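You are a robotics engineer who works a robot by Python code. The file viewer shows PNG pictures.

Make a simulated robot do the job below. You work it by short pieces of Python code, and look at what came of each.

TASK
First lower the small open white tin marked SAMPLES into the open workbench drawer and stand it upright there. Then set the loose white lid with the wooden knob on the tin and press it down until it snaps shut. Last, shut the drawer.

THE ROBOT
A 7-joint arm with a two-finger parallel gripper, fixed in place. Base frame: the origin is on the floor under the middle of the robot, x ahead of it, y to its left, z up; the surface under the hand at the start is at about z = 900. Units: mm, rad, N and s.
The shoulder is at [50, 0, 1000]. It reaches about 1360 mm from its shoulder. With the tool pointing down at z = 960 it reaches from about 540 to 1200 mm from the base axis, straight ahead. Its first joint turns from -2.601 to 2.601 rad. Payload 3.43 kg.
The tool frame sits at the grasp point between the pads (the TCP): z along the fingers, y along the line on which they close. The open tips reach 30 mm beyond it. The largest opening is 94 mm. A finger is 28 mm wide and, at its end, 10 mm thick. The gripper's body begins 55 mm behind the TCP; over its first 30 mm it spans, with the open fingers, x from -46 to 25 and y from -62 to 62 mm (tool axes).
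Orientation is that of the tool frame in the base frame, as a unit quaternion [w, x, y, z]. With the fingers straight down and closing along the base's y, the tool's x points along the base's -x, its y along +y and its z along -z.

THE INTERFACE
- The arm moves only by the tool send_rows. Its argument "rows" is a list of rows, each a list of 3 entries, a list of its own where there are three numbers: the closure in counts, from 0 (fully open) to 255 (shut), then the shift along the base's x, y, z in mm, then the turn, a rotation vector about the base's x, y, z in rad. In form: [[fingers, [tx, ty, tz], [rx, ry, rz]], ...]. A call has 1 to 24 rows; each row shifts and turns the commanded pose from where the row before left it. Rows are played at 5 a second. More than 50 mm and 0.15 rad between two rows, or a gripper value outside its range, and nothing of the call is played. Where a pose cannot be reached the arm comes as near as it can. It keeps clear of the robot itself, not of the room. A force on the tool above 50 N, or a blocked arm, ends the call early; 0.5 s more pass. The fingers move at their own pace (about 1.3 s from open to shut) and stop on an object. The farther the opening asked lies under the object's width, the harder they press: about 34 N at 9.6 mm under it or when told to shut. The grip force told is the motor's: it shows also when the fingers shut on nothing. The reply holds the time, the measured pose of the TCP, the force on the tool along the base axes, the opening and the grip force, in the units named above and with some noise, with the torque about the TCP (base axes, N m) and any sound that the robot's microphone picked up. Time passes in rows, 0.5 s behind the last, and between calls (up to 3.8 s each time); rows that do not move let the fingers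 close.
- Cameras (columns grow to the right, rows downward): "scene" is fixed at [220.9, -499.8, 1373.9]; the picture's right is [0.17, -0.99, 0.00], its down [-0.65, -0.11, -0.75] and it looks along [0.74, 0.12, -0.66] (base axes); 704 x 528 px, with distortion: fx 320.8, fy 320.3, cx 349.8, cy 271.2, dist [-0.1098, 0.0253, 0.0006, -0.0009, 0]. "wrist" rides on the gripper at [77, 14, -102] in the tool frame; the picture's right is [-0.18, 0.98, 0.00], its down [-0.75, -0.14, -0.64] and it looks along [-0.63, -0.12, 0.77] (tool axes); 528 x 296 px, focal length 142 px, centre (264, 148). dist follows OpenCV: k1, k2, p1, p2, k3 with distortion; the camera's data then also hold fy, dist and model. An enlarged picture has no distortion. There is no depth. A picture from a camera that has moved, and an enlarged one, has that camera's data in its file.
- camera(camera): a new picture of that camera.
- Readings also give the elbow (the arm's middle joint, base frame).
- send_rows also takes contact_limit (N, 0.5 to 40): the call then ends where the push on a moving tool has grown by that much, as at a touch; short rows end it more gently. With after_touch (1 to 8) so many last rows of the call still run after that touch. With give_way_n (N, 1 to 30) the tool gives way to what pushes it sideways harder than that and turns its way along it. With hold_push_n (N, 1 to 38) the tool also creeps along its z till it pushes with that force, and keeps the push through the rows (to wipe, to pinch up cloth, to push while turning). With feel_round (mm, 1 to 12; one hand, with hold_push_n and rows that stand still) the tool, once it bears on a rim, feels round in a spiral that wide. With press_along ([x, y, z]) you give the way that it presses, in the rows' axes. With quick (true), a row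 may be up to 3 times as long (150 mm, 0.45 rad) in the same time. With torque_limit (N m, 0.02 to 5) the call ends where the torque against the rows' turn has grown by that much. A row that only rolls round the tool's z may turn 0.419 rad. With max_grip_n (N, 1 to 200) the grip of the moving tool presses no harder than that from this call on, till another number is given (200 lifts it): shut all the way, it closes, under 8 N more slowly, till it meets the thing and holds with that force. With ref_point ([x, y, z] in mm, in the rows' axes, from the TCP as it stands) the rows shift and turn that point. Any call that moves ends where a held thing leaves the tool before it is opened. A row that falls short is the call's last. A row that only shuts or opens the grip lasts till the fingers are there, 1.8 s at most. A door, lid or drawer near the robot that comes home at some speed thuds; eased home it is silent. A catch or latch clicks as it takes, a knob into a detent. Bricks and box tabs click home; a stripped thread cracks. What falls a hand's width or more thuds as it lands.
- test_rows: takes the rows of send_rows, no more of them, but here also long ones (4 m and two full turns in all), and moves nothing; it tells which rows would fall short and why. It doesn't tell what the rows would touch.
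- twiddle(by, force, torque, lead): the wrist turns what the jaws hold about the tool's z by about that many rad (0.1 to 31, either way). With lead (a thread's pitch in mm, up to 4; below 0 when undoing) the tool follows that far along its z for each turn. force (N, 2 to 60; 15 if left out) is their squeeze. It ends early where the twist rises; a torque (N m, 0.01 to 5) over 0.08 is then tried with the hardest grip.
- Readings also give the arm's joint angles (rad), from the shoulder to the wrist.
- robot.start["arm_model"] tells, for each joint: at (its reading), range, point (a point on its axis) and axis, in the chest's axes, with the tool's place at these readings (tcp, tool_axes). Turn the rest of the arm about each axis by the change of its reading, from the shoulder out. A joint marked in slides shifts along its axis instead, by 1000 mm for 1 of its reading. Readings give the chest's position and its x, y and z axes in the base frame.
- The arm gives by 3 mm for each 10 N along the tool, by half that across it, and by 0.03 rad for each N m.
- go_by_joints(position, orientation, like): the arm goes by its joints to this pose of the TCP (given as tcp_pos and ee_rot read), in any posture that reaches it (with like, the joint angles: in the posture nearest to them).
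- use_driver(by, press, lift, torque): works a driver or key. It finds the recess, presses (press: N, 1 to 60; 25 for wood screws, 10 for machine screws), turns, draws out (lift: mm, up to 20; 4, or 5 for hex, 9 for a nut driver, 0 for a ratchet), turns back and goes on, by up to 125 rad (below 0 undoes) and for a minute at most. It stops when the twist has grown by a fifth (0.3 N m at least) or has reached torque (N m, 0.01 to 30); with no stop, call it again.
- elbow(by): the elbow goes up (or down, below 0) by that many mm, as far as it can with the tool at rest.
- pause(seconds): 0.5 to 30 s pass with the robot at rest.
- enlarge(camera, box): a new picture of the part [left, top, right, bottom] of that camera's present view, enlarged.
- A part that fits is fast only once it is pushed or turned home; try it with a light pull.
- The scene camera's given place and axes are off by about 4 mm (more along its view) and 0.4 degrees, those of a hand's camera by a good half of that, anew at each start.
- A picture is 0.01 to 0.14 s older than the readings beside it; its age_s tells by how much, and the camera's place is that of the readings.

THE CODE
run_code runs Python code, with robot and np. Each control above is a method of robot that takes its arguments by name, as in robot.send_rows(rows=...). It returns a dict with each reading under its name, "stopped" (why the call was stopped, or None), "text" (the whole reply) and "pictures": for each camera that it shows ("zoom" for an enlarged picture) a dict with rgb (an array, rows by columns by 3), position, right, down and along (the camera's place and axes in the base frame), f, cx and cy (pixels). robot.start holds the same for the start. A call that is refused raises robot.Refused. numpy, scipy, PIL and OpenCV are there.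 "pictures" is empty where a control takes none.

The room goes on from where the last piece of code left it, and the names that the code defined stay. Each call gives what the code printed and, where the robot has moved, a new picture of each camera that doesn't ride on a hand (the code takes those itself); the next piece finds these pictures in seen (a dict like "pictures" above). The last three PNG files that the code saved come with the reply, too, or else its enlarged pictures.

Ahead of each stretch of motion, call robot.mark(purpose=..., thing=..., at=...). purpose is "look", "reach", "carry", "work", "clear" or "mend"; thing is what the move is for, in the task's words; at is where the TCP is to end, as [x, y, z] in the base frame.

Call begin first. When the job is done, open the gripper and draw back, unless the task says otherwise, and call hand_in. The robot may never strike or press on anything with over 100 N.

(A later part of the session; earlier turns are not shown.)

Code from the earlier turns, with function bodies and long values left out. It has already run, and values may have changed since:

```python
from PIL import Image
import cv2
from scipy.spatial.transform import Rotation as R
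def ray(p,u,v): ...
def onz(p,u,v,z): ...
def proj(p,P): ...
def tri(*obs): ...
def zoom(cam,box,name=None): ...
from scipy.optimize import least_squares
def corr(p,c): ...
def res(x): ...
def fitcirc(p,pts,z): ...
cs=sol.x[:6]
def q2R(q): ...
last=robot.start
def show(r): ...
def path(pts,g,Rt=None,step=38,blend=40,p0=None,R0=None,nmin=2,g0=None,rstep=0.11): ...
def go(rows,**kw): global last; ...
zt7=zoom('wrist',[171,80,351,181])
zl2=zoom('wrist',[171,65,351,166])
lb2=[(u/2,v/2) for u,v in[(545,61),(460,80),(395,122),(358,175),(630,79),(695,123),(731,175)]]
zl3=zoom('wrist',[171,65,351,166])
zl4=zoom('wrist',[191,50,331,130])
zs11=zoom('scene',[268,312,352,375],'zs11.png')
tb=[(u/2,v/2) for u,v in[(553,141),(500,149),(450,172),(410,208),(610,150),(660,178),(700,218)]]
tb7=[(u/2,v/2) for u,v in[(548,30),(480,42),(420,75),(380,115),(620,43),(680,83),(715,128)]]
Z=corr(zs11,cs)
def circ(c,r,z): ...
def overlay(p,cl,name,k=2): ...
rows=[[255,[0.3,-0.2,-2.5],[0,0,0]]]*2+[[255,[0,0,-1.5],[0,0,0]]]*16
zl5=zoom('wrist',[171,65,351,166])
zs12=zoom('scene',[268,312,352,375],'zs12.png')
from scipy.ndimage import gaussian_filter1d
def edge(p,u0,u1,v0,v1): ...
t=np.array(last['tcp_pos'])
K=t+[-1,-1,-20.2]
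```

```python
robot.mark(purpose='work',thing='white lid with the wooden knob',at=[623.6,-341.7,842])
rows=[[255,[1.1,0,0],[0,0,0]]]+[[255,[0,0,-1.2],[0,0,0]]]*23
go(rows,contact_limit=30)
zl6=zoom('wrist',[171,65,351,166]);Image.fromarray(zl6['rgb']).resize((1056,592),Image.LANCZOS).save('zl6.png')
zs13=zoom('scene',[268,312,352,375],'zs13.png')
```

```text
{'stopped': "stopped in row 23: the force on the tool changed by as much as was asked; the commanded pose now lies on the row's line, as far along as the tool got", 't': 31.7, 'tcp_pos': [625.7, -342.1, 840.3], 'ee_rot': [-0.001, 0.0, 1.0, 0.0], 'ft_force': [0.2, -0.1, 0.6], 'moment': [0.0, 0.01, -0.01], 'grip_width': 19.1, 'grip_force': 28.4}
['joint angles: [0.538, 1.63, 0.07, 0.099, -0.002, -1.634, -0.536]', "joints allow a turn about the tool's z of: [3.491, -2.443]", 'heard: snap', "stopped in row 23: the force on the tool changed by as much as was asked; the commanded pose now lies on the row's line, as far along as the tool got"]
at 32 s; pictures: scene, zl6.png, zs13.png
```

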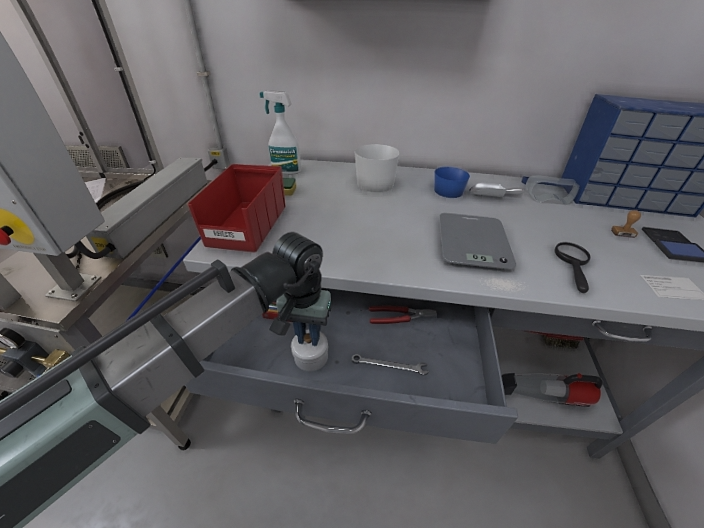

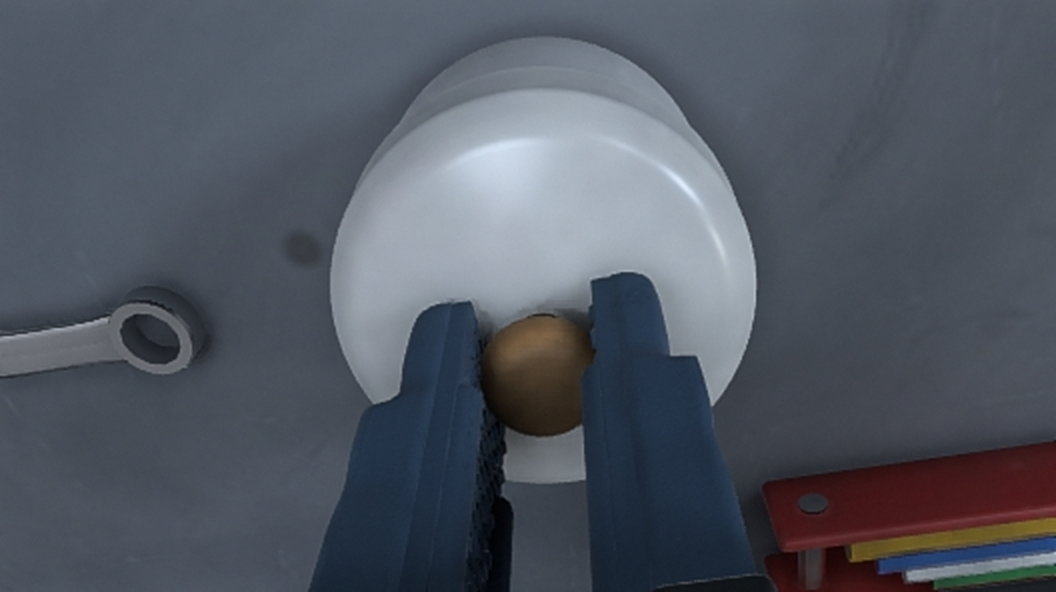

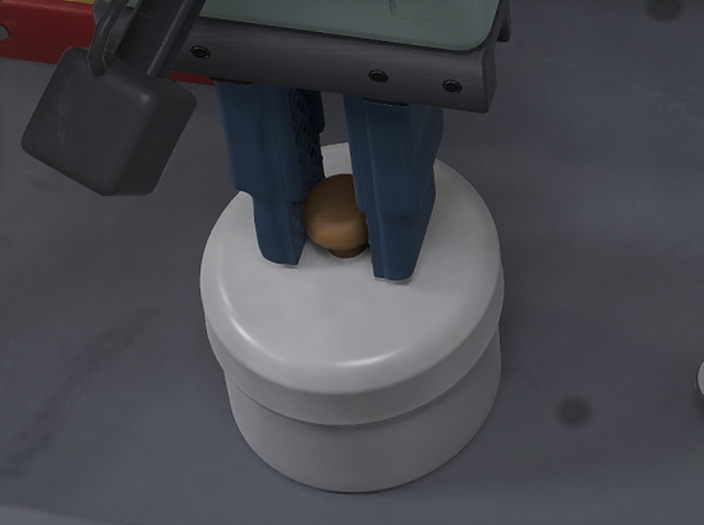

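```python
robot.mark(purpose='work',thing='white lid with the wooden knob',at=[625,-342,846])
go([[255,[-0.3,0,3],[0,0,0]]]*2)
zl7=zoom('wrist',[171,65,351,166]);Image.fromarray(zl7['rgb']).resize((1056,592),Image.LANCZOS).save('zl7.png')
zs14=zoom('scene',[268,312,352,375],'zs14.png')
for n,p_ in(('touch',zl5),('home',zl6),('pull',zl7)):
    print(n,'tin base',edge(p_,266,278,10,26),'near',edge(p_,266,278,27,38),'far',edge(p_,266,278,232,250))
for p_ in (zs12,zs13,zs14): print(edge(p_,335,355,460,505),edge(p_,335,355,398,440))
```

```text
{'stopped': None, 't': 32.4, 'tcp_pos': [622.3, -342.5, 845.7], 'ee_rot': [-0.001, 0.0, 1.0, 0.0], 'ft_force': [-0.6, -0.2, 0.2], 'moment': [0.02, 0.01, -0.02], 'grip_width': 19.1, 'grip_force': 28.9}
['joint angles: [0.538, 1.639, 0.07, 0.099, 0.0, -1.641, -0.538]', "joints allow a turn about the tool's z of: [3.491, -2.443]", 'heard: pop']
touch tin base 17.86 near 32.68 far 241.42
home tin base 18.07 near 32.49 far 241.1
pull tin base 16.24 near 32.39 far 241.13
487.17 398.47
490.95 424.36
493.18 416.69
at 32 s; pictures: scene, zl7.png, zs14.png
```

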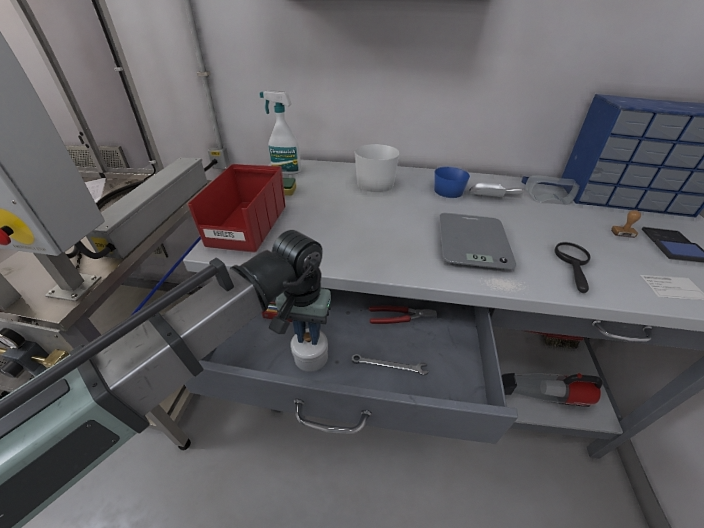

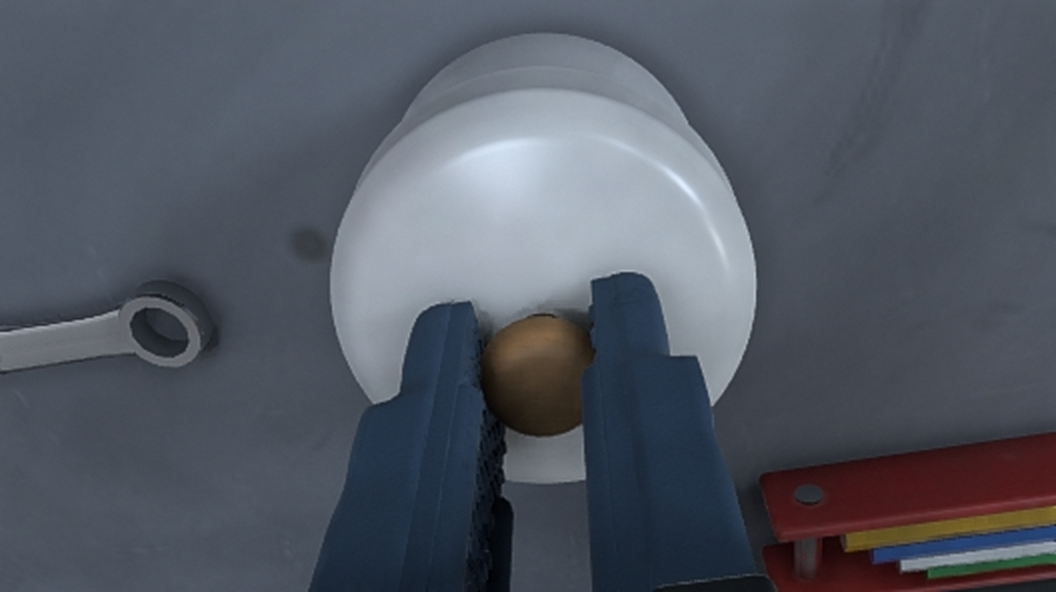

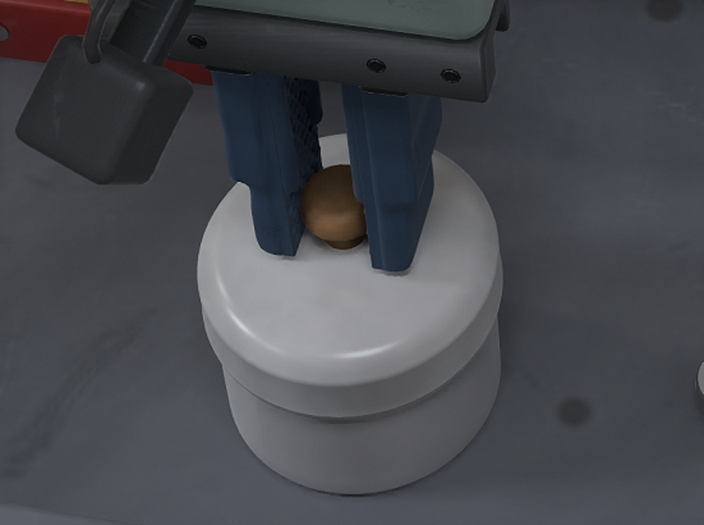

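```python
from scipy.ndimage import map_coordinates, gaussian_filter
def refine(p,c,r,z,a0,a1,n=25,w=2.5,fixr=None):
    g=gaussian_filter(p['rgb'].astype(float).mean(2),0.8);P=[]
    for a in np.radians(np.linspace(a0,a1,n)):
        rs=np.linspace(r-w,r+w,61);X=np.c_[c[0]+rs*np.cos(a),c[1]+rs*np.sin(a),np.full(61,z)]
        uv=proj(p,X);v=map_coordinates(g,[uv[:,1],uv[:,0]],order=1)
        d=-np.gradient(gaussian_filter1d(v,1.5));i=d.argmax();P.append(X[i,:2])
    P=np.array(P)
    f=lambda x:np.linalg.norm(P-x[:2],axis=1)-(x[2] if fixr is None else fixr)
    s=least_squares(f,[c[0],c[1],r],loss='soft_l1',f_scale=.2)
    return s.x.round(2),round(float(np.median(np.abs(f(s.x)))),2)
for n,p_,pw,t in(('hover',zs11,zl3,[622.8,-341.5,864.3]),('touch',zs12,zl5,[622.6,-341.7,853.6]),('home',zs13,zl6,[625.7,-342.1,840.3]),('pull',zs14,zl7,[622.3,-342.5,845.7])):
    Z=corr(p_,cs)
    print(n,t,'tin',refine(Z,[622.3,-341.8],37.6,749,125,280),'lid',refine(Z,[t[0]-.3,t[1]],40.7,t[2]-57,115,290),'wrist tin',refine(pw,[622.8,-342.6],38,749,130,215,fixr=38))
zs15=zoom('scene',[283,330,337,374],'zs15.png')
Image.fromarray(np.hstack([p_['rgb'][100:520,170:530] for p_ in(zs12,zs13,zs14)])).resize((1620,630),Image.LANCZOS).save('cmp.png')
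```

```text
hover [622.8, -341.5, 864.3] tin (array([ 622.51, -341.37,   37.87]), 0.04) lid (array([ 622.2 , -340.68,   40.72]), 0.05) wrist tin (array([ 622.93, -342.79,   38.  ]), 0.07)
touch [622.6, -341.7, 853.6] tin (array([ 622.55, -341.36,   37.87]), 0.04) lid (array([ 621.26, -340.72,   40.52]), 0.05) wrist tin (array([ 624.56, -342.39,   38.  ]), 0.06)
home [625.7, -342.1, 840.3] tin (array([ 621.44, -341.75,   37.87]), 0.04) lid (array([ 622.69, -341.46,   40.49]), 0.11) wrist tin (array([ 623.01, -342.76,   38.  ]), 0.04)
pull [622.3, -342.5, 845.7] tin (array([ 620.87, -341.82,   37.91]), 0.04) lid (array([ 621.35, -341.63,   40.47]), 0.06) wrist tin (array([ 622.24, -342.8 ,   38.  ]), 0.05)
at 32 s; pictures: zs15.png, cmp.png
```

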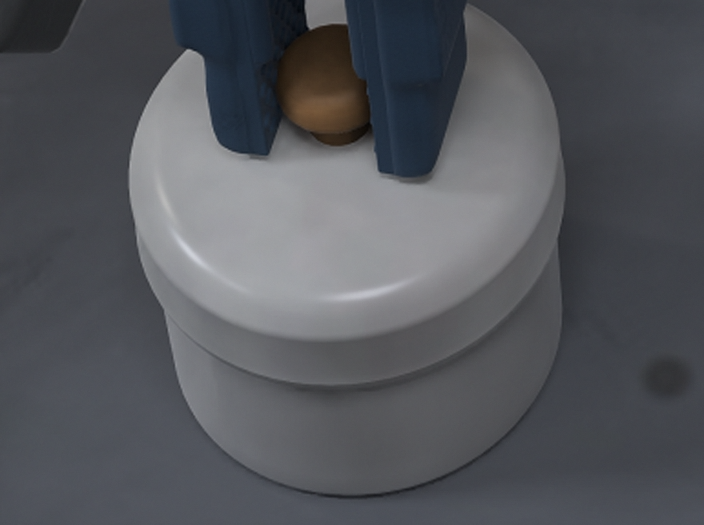

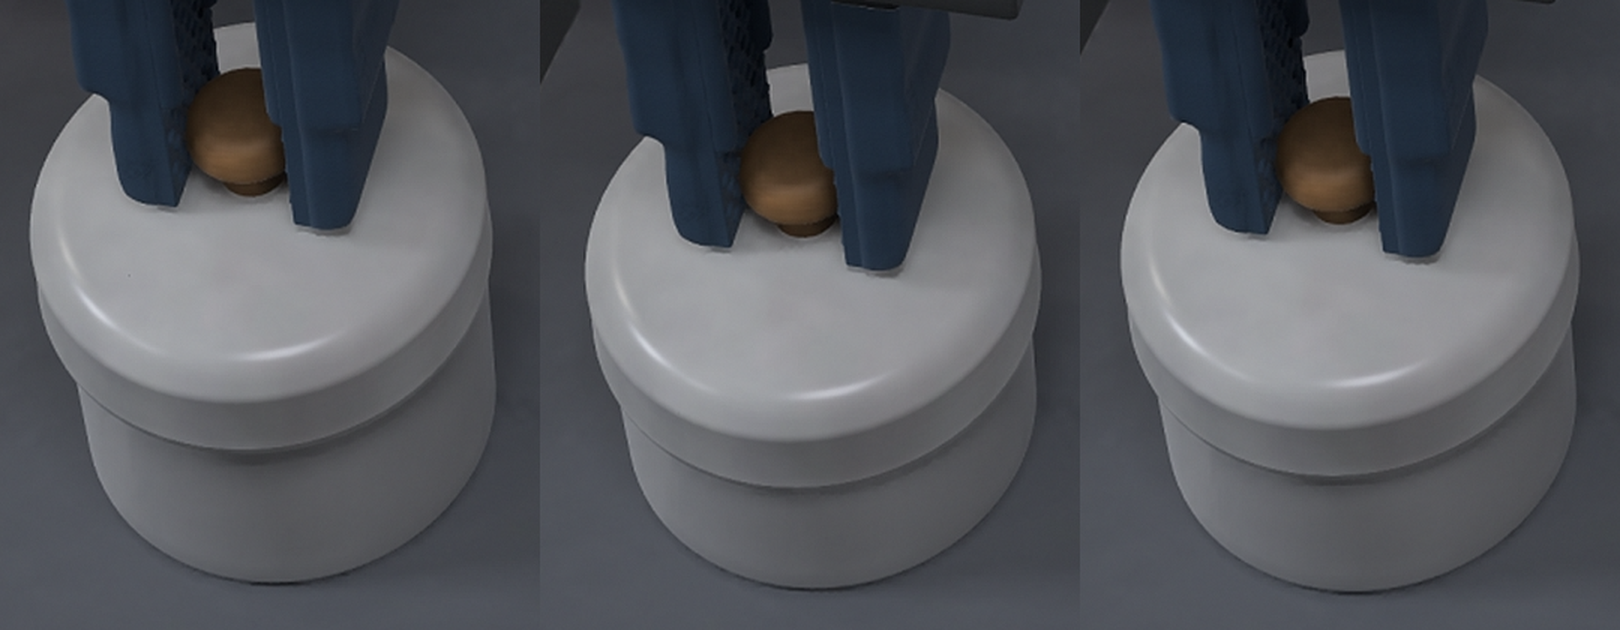

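```python
robot.mark(purpose='mend',thing='white lid with the wooden knob',at=[623,-342.5,866])
go([[255,[0,0,4],[0,0,0]],[255,[0,0,6],[0,0.004,0]],[255,[0,0,6],[0,0.005,0]],[255,[0,0,4],[0,0.005,0]]],ref_point=[0,0,-57])
def check(name):
    t=last['tcp_pos']
    pw=zoom('wrist',[171,65,351,166]);Image.fromarray(pw['rgb']).resize((1056,592),Image.LANCZOS).save(name+'w.png')
    ps=zoom('scene',[268,312,352,375],name+'s.png');Z=corr(ps,cs)
    print('tin',refine(Z,[621.3,-341.8],37.6,749,125,280),'lid',refine(Z,[t[0]-1,t[1]],40.7,t[2]-57,115,290))
    print('wrist tin',refine(pw,[622.3,-342.6],38,749,130,215,fixr=38),'wrist lid top',refine(pw,[t[0]-1,t[1]-1],40.3,t[2]-42,75,130,fixr=40.2),refine(pw,[t[0]-1,t[1]-1],40.3,t[2]-42,215,275,fixr=40.2))
    print('tin base',edge(pw,266,278,5,26),'near',edge(pw,266,278,27,38),'far',edge(pw,266,278,232,250),'scene base',edge(ps,335,355,460,505))
    return pw,ps
c1=check('c1')
```

```text
{'stopped': None, 't': 33.5, 'tcp_pos': [622.6, -341.2, 866.6], 'ee_rot': [-0.005, 0.001, 1.0, -0.001], 'ft_force': [0.5, -0.9, -0.3], 'moment': [0.01, -0.02, 0.03], 'grip_width': 19.1, 'grip_force': 28.3}
['joint angles: [0.536, 1.669, 0.072, 0.101, -0.007, -1.677, -0.536]', "joints allow a turn about the tool's z of: [3.491, -2.443]"]
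tin (array([ 620.84, -341.84,   37.88]), 0.04) lid (array([ 621.17, -341.73,   40.55]), 0.1)
wrist tin (array([ 622.95, -342.95,   38.  ]), 0.05) wrist lid top (array([ 620.81, -342.97,   40.3 ]), 0.31) (array([ 622.13, -343.21,   40.3 ]), 0.11)
tin base 8.39 near 31.02 far 241.2 scene base 493.18
at 33 s; pictures: scene, c1w.png, c1s.png
```

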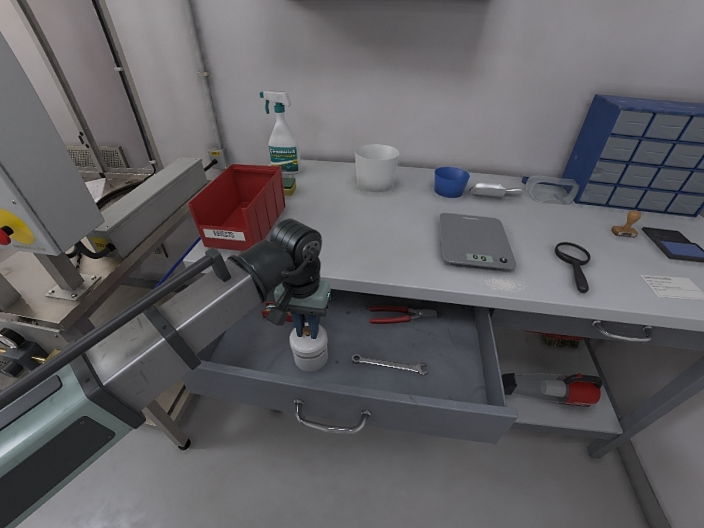

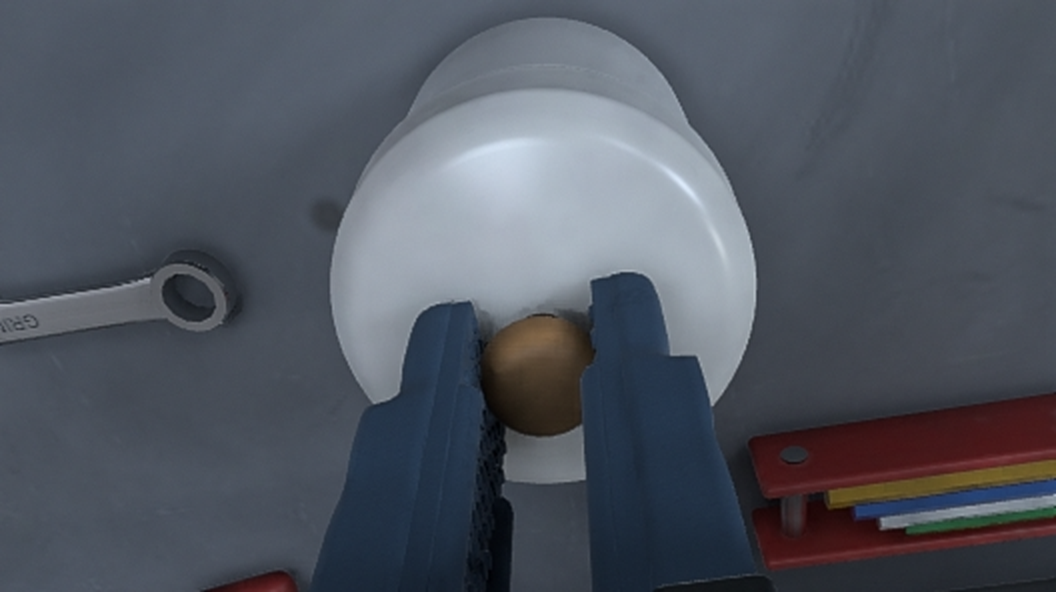

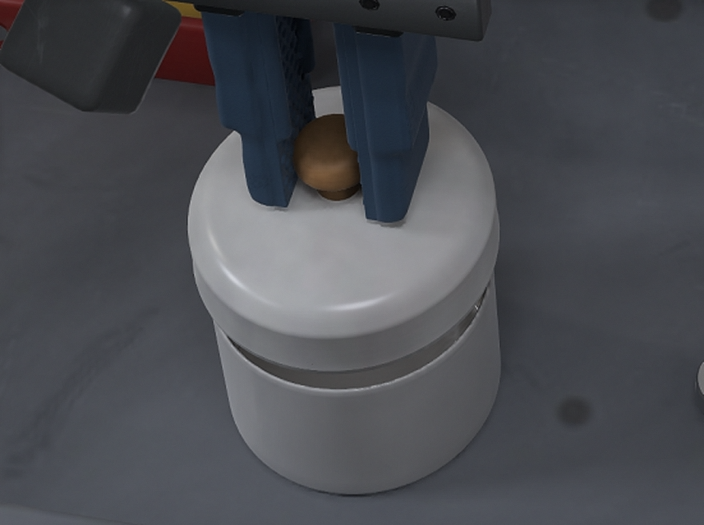

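```python
robot.mark(purpose='work',thing='white lid with the wooden knob',at=[623,-341.5,840])
rows=[[255,[0,0,-3.5],[0,0,0]]]*3+[[255,[0,0,-1.6],[0,0,0]]]*17+[[255,[0,0,0],[0,0,0]]]*4
go(rows,contact_limit=40)
c2=check('c2')
```

```text
{'stopped': None, 't': 38.4, 'tcp_pos': [624.3, -341.2, 840.4], 'ee_rot': [-0.006, 0.001, 1.0, -0.001], 'ft_force': [0.3, 1.2, 29.4], 'moment': [-0.01, 0.14, -0.08], 'grip_width': 19.1, 'grip_force': 28.5}
['mean force: [0.17, 0.09, 29.34]', 'joint angles: [0.534, 1.63, 0.072, 0.099, -0.009, -1.639, -0.534]', "joints allow a turn about the tool's z of: [3.491, -2.443]", 'heard: snap']
tin (array([ 621.29, -341.86,   37.89]), 0.02) lid (array([ 622.5 , -341.46,   40.58]), 0.03)
wrist tin (array([ 623.56, -341.65,   38.  ]), 0.04) wrist lid top (array([ 622.04, -341.6 ,   40.3 ]), 0.28) (array([ 623.43, -341.89,   40.3 ]), 0.09)
tin base 18.53 near 32.1 far 240.57 scene base 491.34
at 38 s; pictures: scene, c2w.png, c2s.png
```

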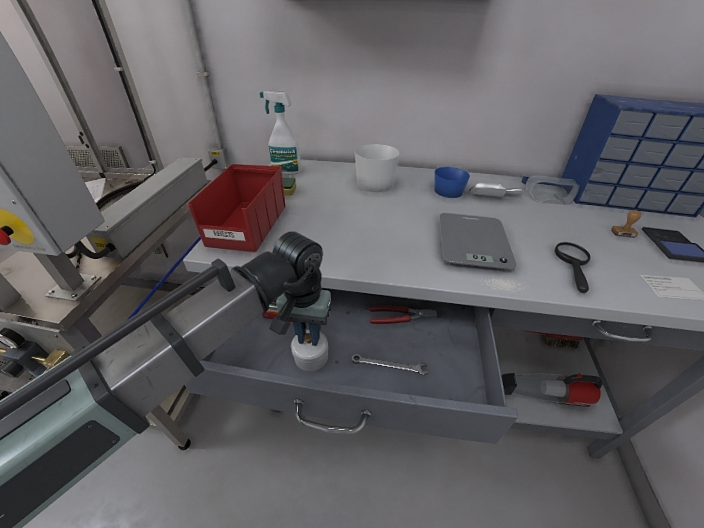

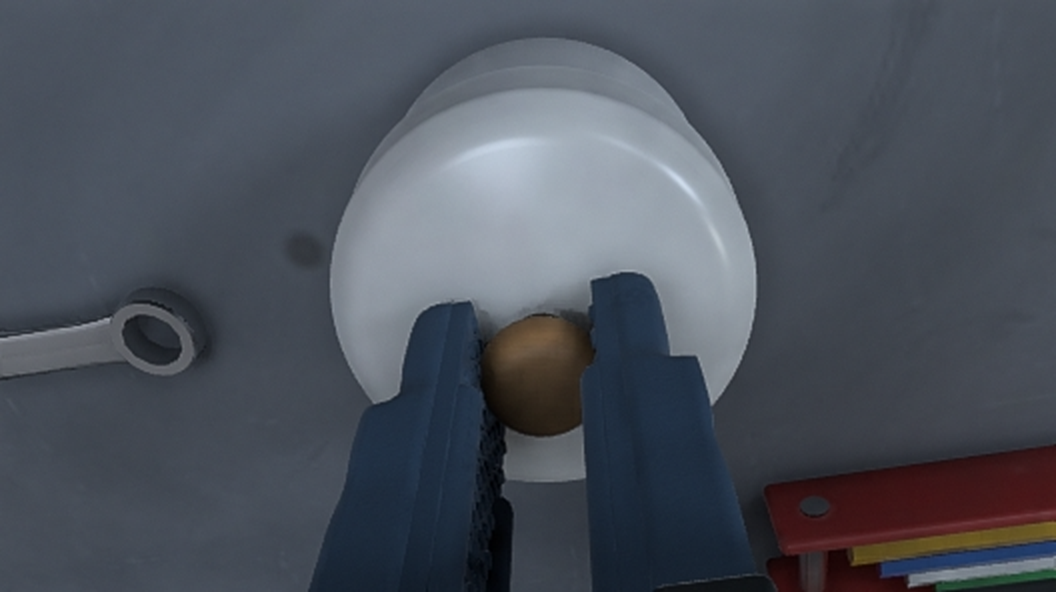

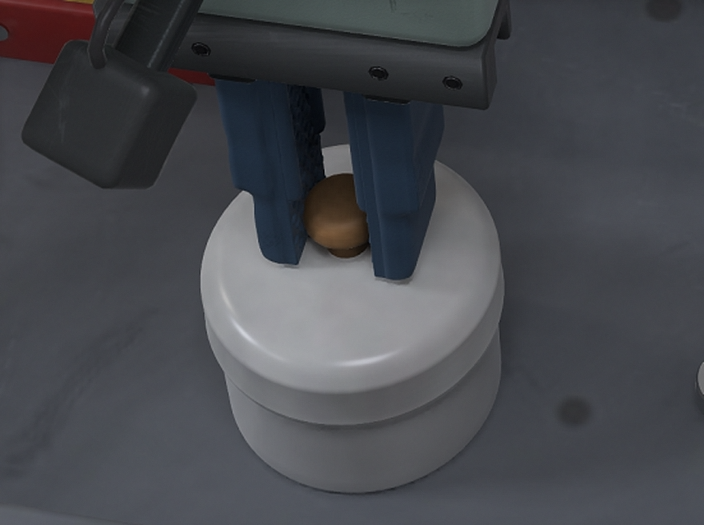

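```python
robot.mark(purpose='work',thing='white lid with the wooden knob',at=[624,-341.3,840])
go([[255,[0,0,-1.35],[0,0,0]]]*3+[[255,[0,0,0],[0,0,0]]]*3)
c3=check('c3')
```

```text
{'stopped': None, 't': 39.7, 'tcp_pos': [624.0, -341.8, 838.6], 'ee_rot': [-0.003, 0.0, 1.0, 0.0], 'ft_force': [2.9, -0.8, 39.6], 'moment': [0.06, 0.01, 0.03], 'grip_width': 19.1, 'grip_force': 28.8}
['mean force: [2.05, 0.85, 39.88]', 'joint angles: [0.536, 1.628, 0.072, 0.099, -0.003, -1.634, -0.536]', "joints allow a turn about the tool's z of: [3.491, -2.443]"]
tin (array([ 621.19, -341.87,   37.88]), 0.04) lid (array([ 623.64, -340.98,   40.69]), 0.04)
wrist tin (array([ 623.12, -343.23,   38.  ]), 0.06) wrist lid top (array([ 622.55, -342.49,   40.3 ]), 0.33) (array([ 623.84, -344.42,   40.3 ]), 0.13)
tin base 18.07 near 32.17 far 241.26 scene base 491.69
at 40 s; pictures: scene, c3w.png, c3s.png
```

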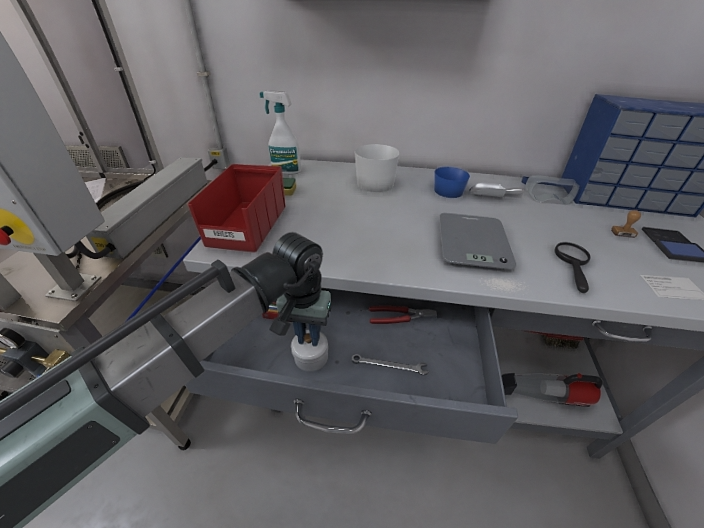

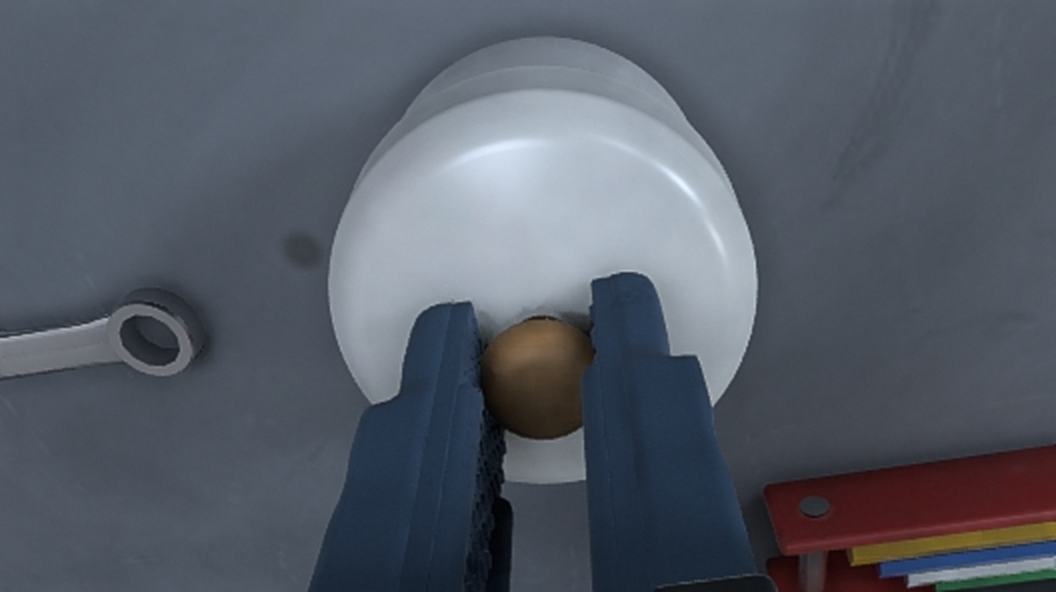

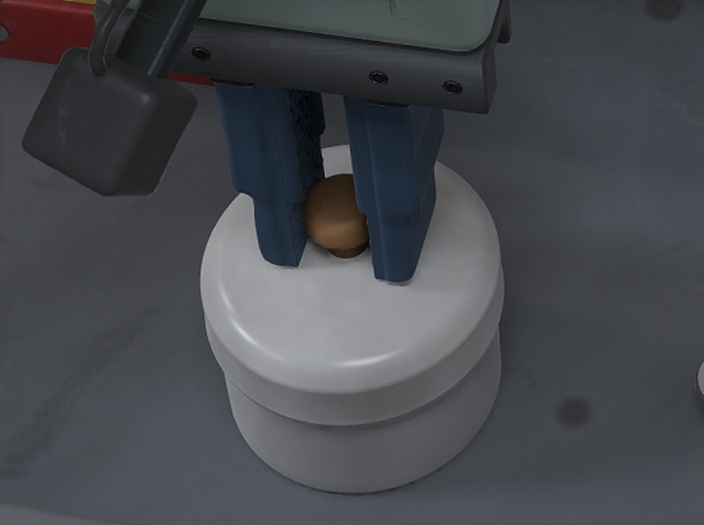

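```python
robot.mark(purpose='work',thing='white lid with the wooden knob',at=[623,-341.8,845])
go([[255,[0,0,4],[0,0,0]]]*3+[[255,[0,0,1.8],[0,0,0]]]*4)
c4=check('c4')
```

```text
{'stopped': None, 't': 41.4, 'tcp_pos': [623.8, -342.3, 843.5], 'ee_rot': [-0.006, 0.001, 1.0, 0.0], 'ft_force': [-0.2, -0.4, -0.7], 'moment': [0.0, 0.01, -0.01], 'grip_width': 19.1, 'grip_force': 28.7}
['joint angles: [0.536, 1.635, 0.072, 0.099, -0.007, -1.644, -0.534]', "joints allow a turn about the tool's z of: [3.491, -2.443]", 'heard: pop']
tin (array([ 620.75, -342.  ,   37.89]), 0.03) lid (array([ 622.49, -341.34,   40.63]), 0.05)
wrist tin (array([ 621.99, -342.92,   38.  ]), 0.03) wrist lid top (array([ 620.92, -342.64,   40.3 ]), 0.26) (array([ 622.2 , -343.33,   40.3 ]), 0.12)
tin base 16.61 near 32.08 far 241.08 scene base 493.6
at 41 s; pictures: scene, c4w.png, c4s.png
```

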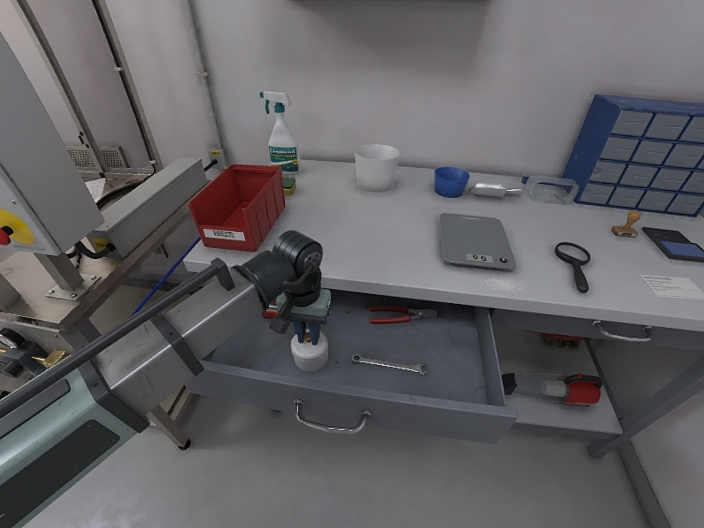

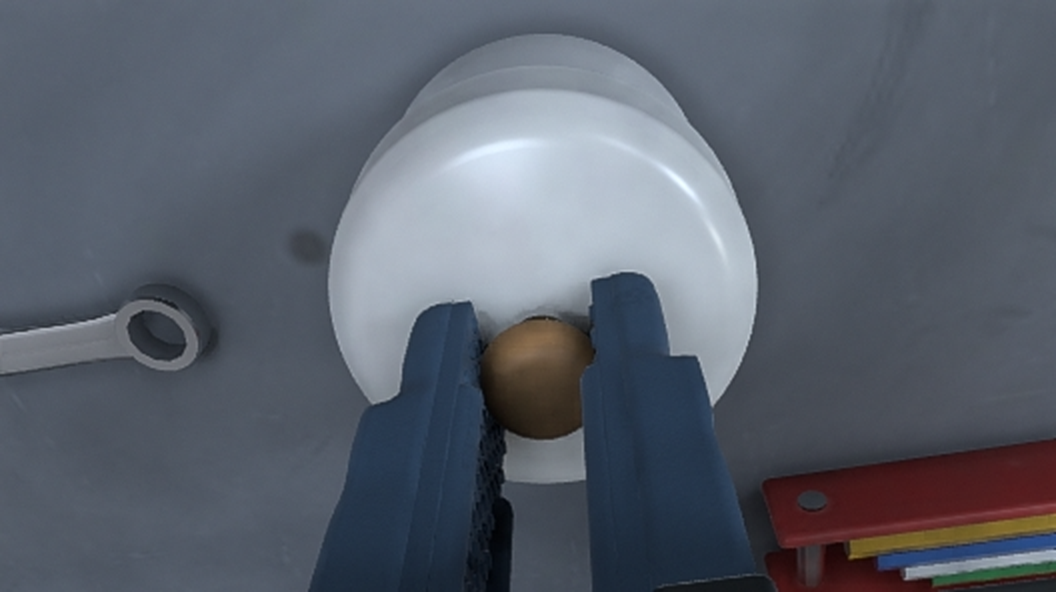

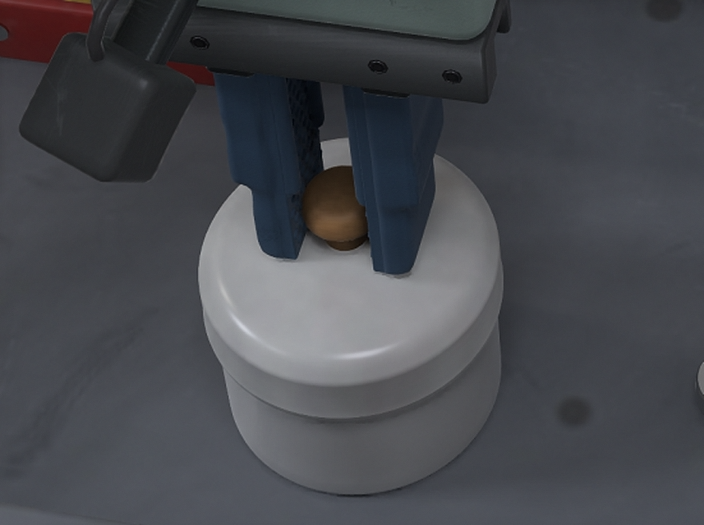

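```python
robot.mark(purpose='mend',thing='white lid with the wooden knob',at=[623,-342,863])
go([[255,[0,0,d],[0,0,0]] for d in(4,6,6,4)]+[[255,[0,0,0],[0,0,0]]]*3)
c5=check('c5')
robot.mark(purpose='work',thing='white lid with the wooden knob',at=[623,-341.8,839])
rows=[[255,[0,0,-3.5],[0,0,0]]]*2+[[255,[0,0,-1.5],[0,0,0]]]*22
go(rows,contact_limit=30)
c6=check('c6')
for n,p_ in (('home1',zs13),('pull1',zs14),('29N',c2[1]),('40N',c3[1]),('pull2',c4[1]),('home3',c6[1])): print(n,edge(p_,335,355,460,505),edge(p_,335,355,405,440),edge(p_,330,340,125,155))
```

```text
{'stopped': None, 't': 42.8, 'tcp_pos': [624.0, -343.4, 862.0], 'ee_rot': [-0.006, 0.001, 1.0, 0.0], 'ft_force': [0.6, 0.3, -0.3], 'moment': [-0.01, 0.01, 0.01], 'grip_width': 19.1, 'grip_force': 28.5}
['mean force: [0.12, 0.05, -0.4]', 'joint angles: [0.536, 1.665, 0.073, 0.101, -0.007, -1.674, -0.534]', "joints allow a turn about the tool's z of: [3.491, -2.443]"]
tin (array([ 620.76, -341.99,   37.9 ]), 0.03) lid (array([ 623.86, -340.94,   40.91]), 0.17)
wrist tin (array([ 621.05, -343.08,   38.  ]), 0.08) wrist lid top (array([ 622.18, -342.59,   40.3 ]), 0.07) (array([ 621.8 , -343.85,   40.3 ]), 0.09)
tin base 7.15 near 29.99 far 240.93 scene base 493.59
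{'stopped': "stopped in row 22: the force on the tool changed by as much as was asked; the commanded pose now lies on the row's line, as far along as the tool got", 't': 47.8, 'tcp_pos': [623.9, -342.9, 840.4], 'ee_rot': [-0.006, 0.001, 1.0, 0.001], 'ft_force': [-0.3, 0.9, 5.0], 'moment': [0.03, 0.03, 0.01], 'grip_width': 19.1, 'grip_force': 29.1}
['joint angles: [0.536, 1.63, 0.072, 0.099, -0.007, -1.641, -0.534]', "joints allow a turn about the tool's z of: [3.491, -2.443]", "stopped in row 22: the force on the tool changed by as much as was asked; the commanded pose now lies on the row's line, as far along as the tool got"]
tin (array([ 620.95, -341.76,   37.89]), 0.05) lid (array([ 622.66, -340.86,   40.69]), 0.04)
wrist tin (array([ 622.28, -343.21,   38.  ]), 0.04) wrist lid top (array([ 622.33, -342.5 ,   40.3 ]), 0.16) (array([ 622.48, -343.69,   40.3 ]), 0.13)
tin base 18.86 near 32.04 far 240.87 scene base 492.71
home1 490.95 424.36 143.68
pull1 493.18 416.69 134.35
29N 491.34 424.33 145.42
40N 491.69 424.72 145.92
pull2 493.6 417.72 138.82
home3 492.71 423.67 145.31
at 48 s; pictures: scene, c5s.png, c6w.png, c6s.png
```

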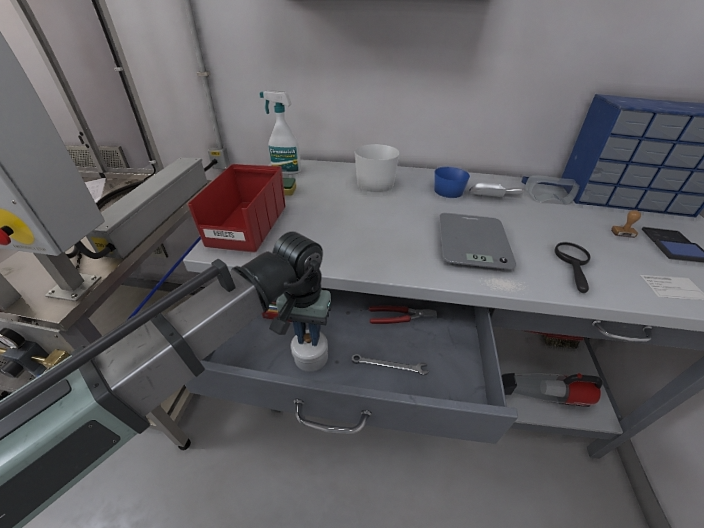

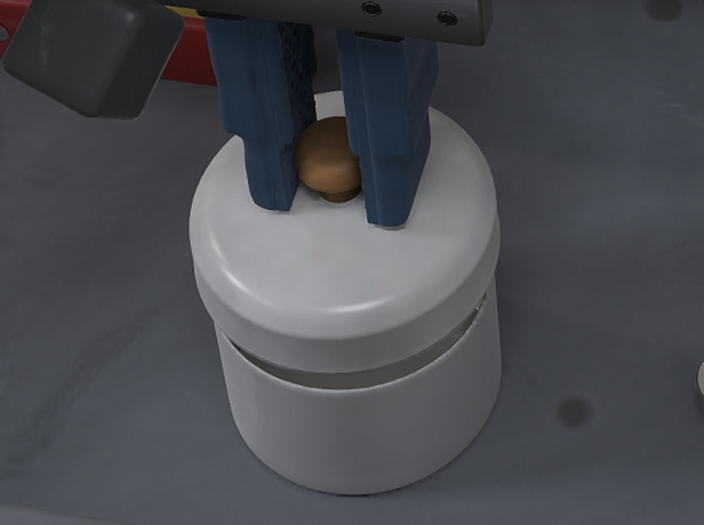

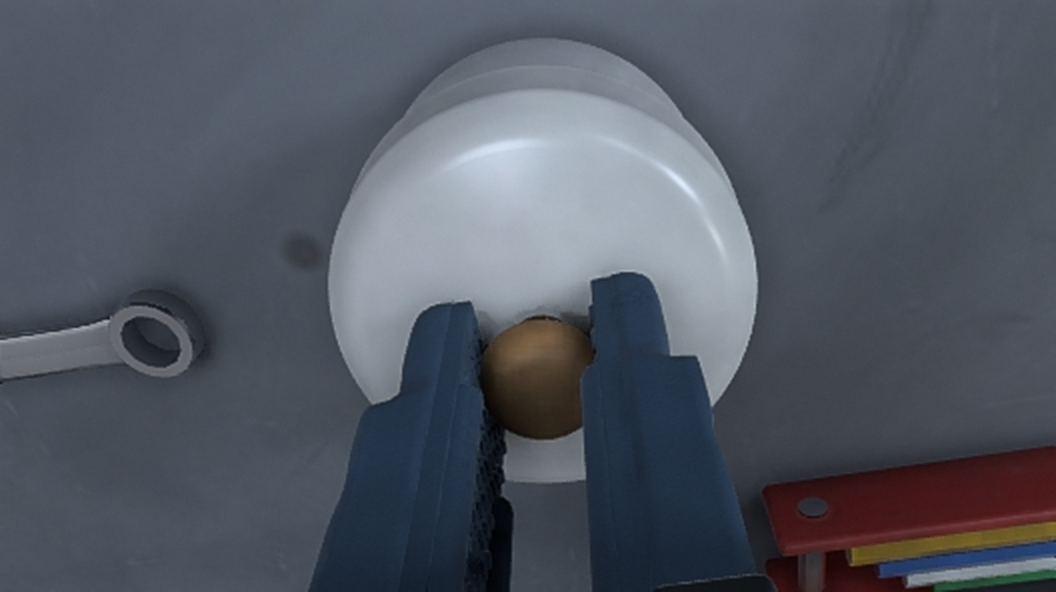

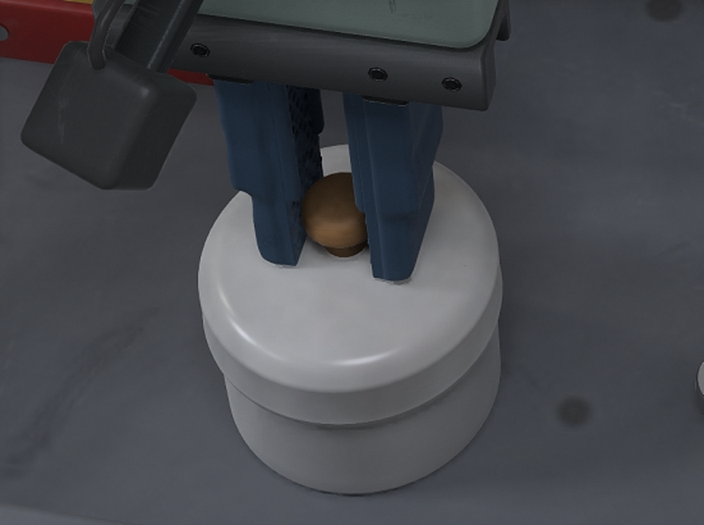

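```python
robot.mark(purpose='work',thing='white lid with the wooden knob',at=[624,-342.5,839])
go([[255,[0,0,-2.4],[0,0,0]]]*5+[[255,[0,0,0],[0,0,0]]]*4)
c7=check('c7')
p_=c7[1];print(edge(p_,335,355,460,505),edge(p_,335,355,405,440),edge(p_,330,340,125,155))
```

```text
{'stopped': None, 't': 49.6, 'tcp_pos': [623.7, -341.4, 839.2], 'ee_rot': [-0.004, 0.001, 1.0, -0.001], 'ft_force': [-0.5, 0.3, 36.7], 'moment': [0.09, 0.05, 0.02], 'grip_width': 19.1, 'grip_force': 29.2}
['mean force: [-0.12, 0.16, 36.57]', 'joint angles: [0.536, 1.628, 0.072, 0.099, -0.005, -1.635, -0.534]', "joints allow a turn about the tool's z of: [3.491, -2.443]", 'heard: snap']
tin (array([ 620.66, -341.71,   37.86]), 0.04) lid (array([ 622.81, -340.93,   40.68]), 0.05)
wrist tin (array([ 621.66, -342.02,   38.  ]), 0.05) wrist lid top (array([ 620.83, -341.77,   40.3 ]), 0.28) (array([ 622.08, -342.42,   40.3 ]), 0.11)
tin base 18.15 near 32.07 far 241.06 scene base 493.62
493.62 425.91 147.18
at 50 s; pictures: scene, c7w.png, c7s.png
```

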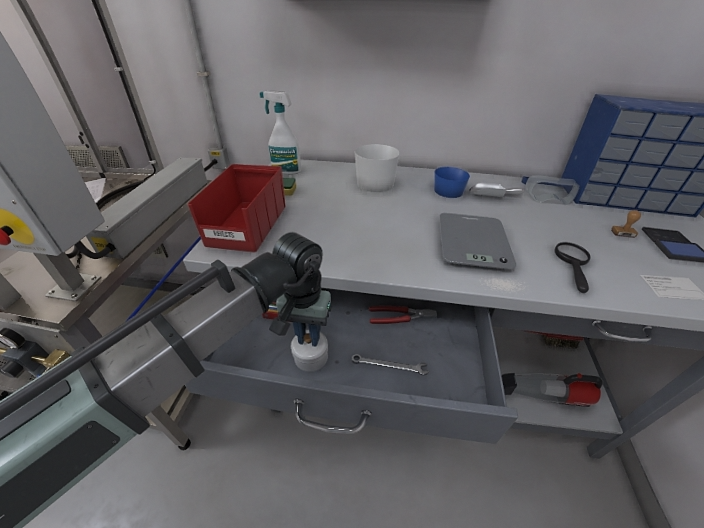

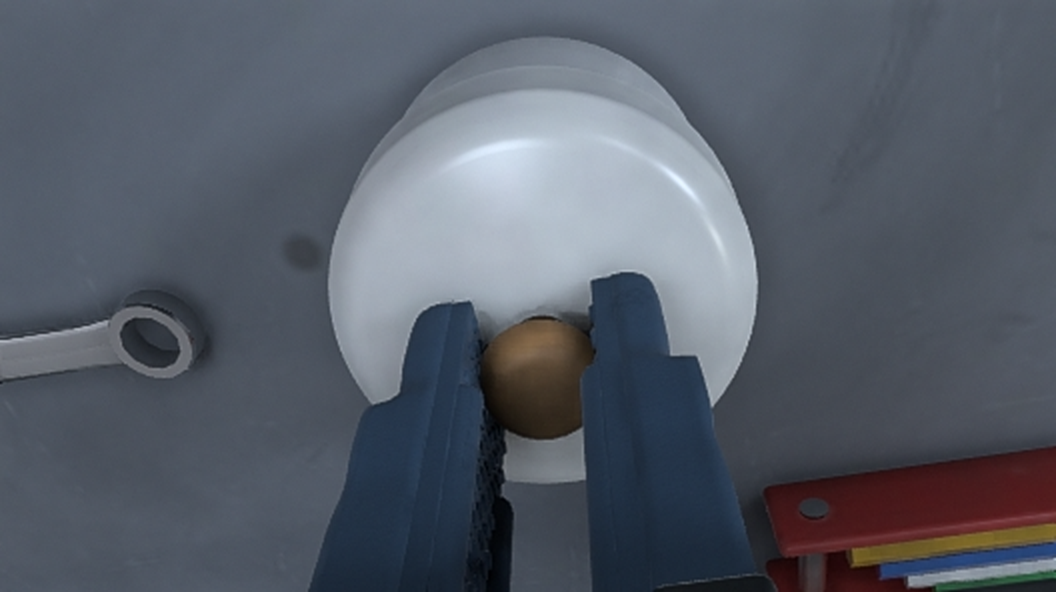

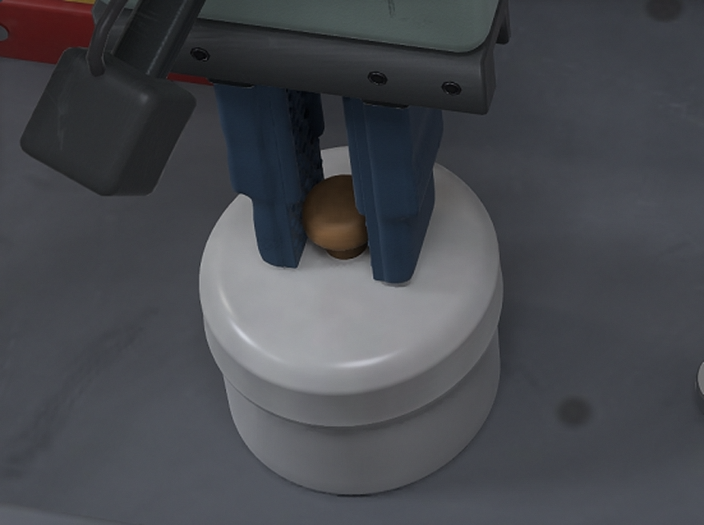

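```python
robot.mark(purpose='work',thing='white lid with the wooden knob',at=[623.7,-341.8,840.5])
S=[[255,[0,0,0],[0,0,0]]]
def meas():
    p_=zoom('scene',[268,312,352,375],'m.png');print('edges',edge(p_,335,355,460,505),edge(p_,335,355,405,440),edge(p_,330,340,125,155))
go([[255,[0,0,d],[0,0,0]] for d in(3,3,3,2,1.5,0.8)]+S*4);meas()
```

```text
{'stopped': None, 't': 51.7, 'tcp_pos': [623.8, -341.5, 839.4], 'ee_rot': [-0.005, 0.001, 1.0, -0.001], 'ft_force': [0.0, 0.8, -0.6], 'moment': [0.03, -0.08, 0.01], 'grip_width': 19.1, 'grip_force': 28.7}
['mean force: [-0.23, -0.11, 0.33]', 'joint angles: [0.536, 1.63, 0.072, 0.099, -0.005, -1.637, -0.534]', "joints allow a turn about the tool's z of: [3.491, -2.443]"]
edges 493.32 425.17 146.71
at 52 s; pictures: scene, m.png
```

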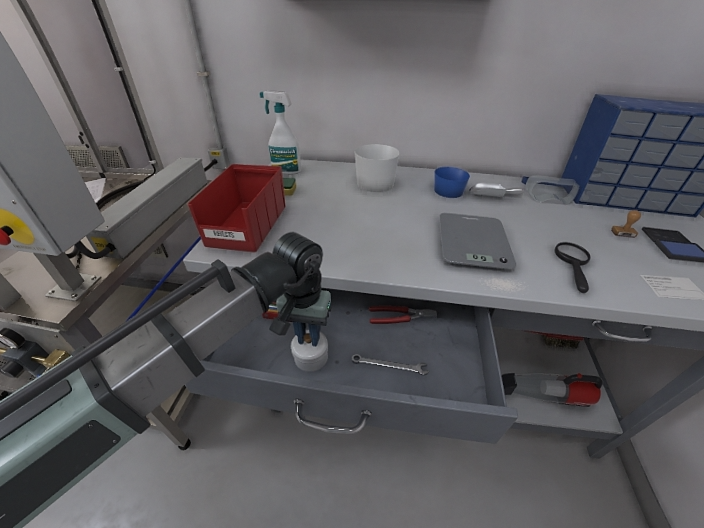

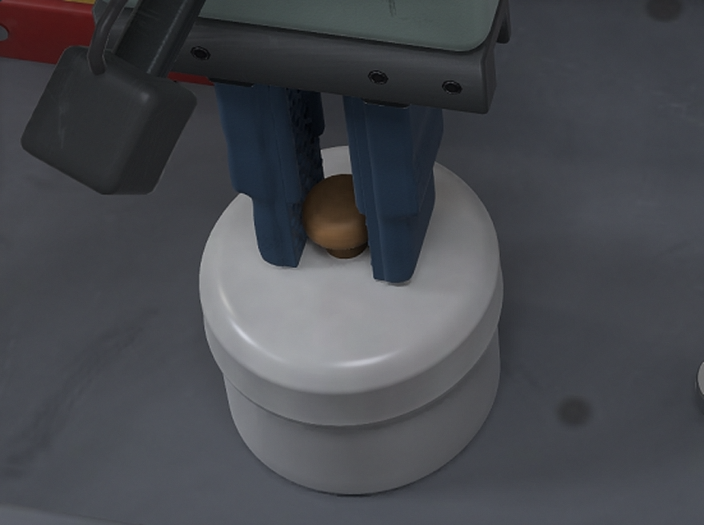

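```python
for i in range(2):
    go([[255,[0,0,0.5],[0,0,0]]]+S*4);meas()
    if 'pop' in last['text'] or last['mean force'][2]<-1.5: break
```

```text
{'stopped': None, 't': 52.8, 'tcp_pos': [623.6, -342.1, 840.9], 'ee_rot': [-0.006, 0.001, 1.0, -0.001], 'ft_force': [-0.4, -0.2, 0.8], 'moment': [0.03, -0.01, 0.05], 'grip_width': 19.1, 'grip_force': 28.8}
['mean force: [-0.02, 0.14, 0.47]', 'joint angles: [0.536, 1.632, 0.072, 0.099, -0.007, -1.639, -0.534]', "joints allow a turn about the tool's z of: [3.491, -2.443]", 'heard: pop']
edges 493.65 422.47 144.09
at 53 s; pictures: scene, m.png
```

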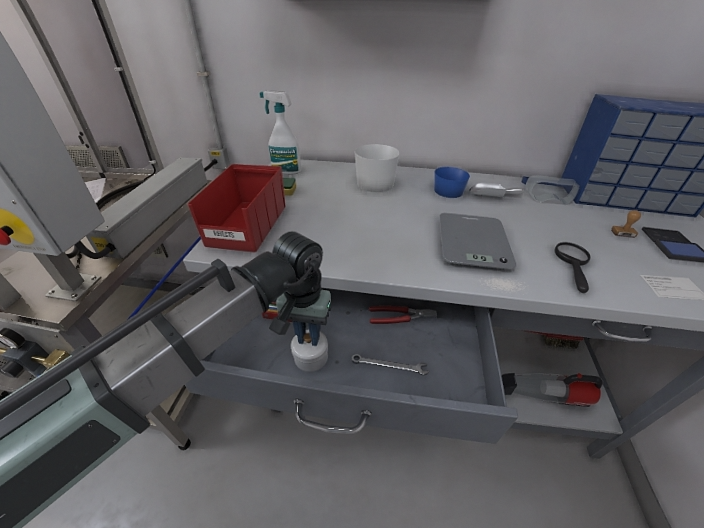

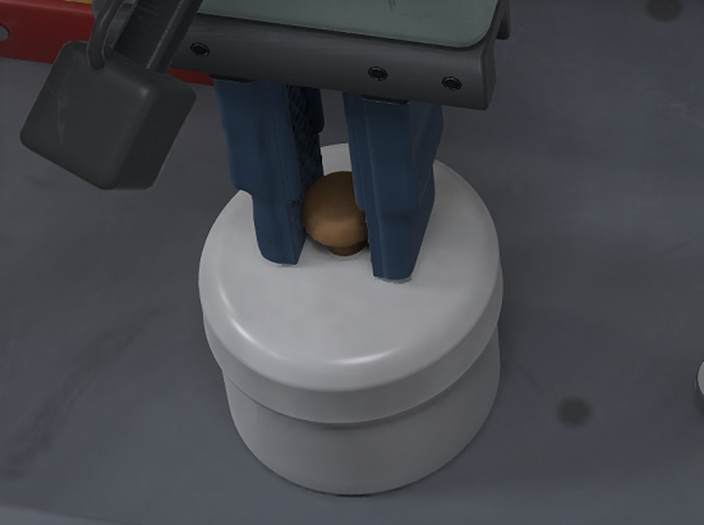

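```python
robot.mark(purpose='mend',thing='white lid with the wooden knob',at=[623.5,-342,863])
go([[255,[0,0,d],[0,0,0]] for d in(4,7,7,4)])
robot.mark(purpose='work',thing='white lid with the wooden knob',at=[623.5,-341.8,839])
rows=[[255,[0,0,-3.5],[0,0,0]]]*2+[[255,[0,0,-1.85],[0,0,0]]]*16+S*5
go(rows)
c8=check('c8');meas()
```

```text
{'stopped': None, 't': 53.9, 'tcp_pos': [624.8, -340.7, 863.3], 'ee_rot': [-0.006, 0.001, 1.0, -0.001], 'ft_force': [0.0, 0.0, 0.0], 'moment': [-0.01, -0.01, 0.05], 'grip_width': 19.1, 'grip_force': 29.1}
['joint angles: [0.534, 1.663, 0.073, 0.099, -0.007, -1.672, -0.532]', "joints allow a turn about the tool's z of: [3.491, -2.443]"]
{'stopped': None, 't': 58.6, 'tcp_pos': [623.5, -340.9, 839.4], 'ee_rot': [-0.005, 0.001, 1.0, 0.0], 'ft_force': [-0.3, 1.5, 40.5], 'moment': [0.04, 0.1, -0.01], 'grip_width': 19.1, 'grip_force': 28.7}
['mean force: [-0.59, 2.29, 40.11]', 'joint angles: [0.536, 1.628, 0.072, 0.099, -0.005, -1.637, -0.534]', "joints allow a turn about the tool's z of: [3.491, -2.443]", 'heard: snap']
tin (array([ 620.16, -341.24,   37.87]), 0.03) lid (array([ 622.18, -340.52,   40.65]), 0.04)
wrist tin (array([ 621.09, -341.48,   38.  ]), 0.05) wrist lid top (array([ 620.32, -341.3 ,   40.3 ]), 0.24) (array([ 621.33, -341.85,   40.3 ]), 0.09)
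tin base 18.2 near 31.98 far 240.88 scene base 494.81
edges 494.81 427.18 148.23
at 59 s; pictures: scene, c8w.png, c8s.png, m.png
```

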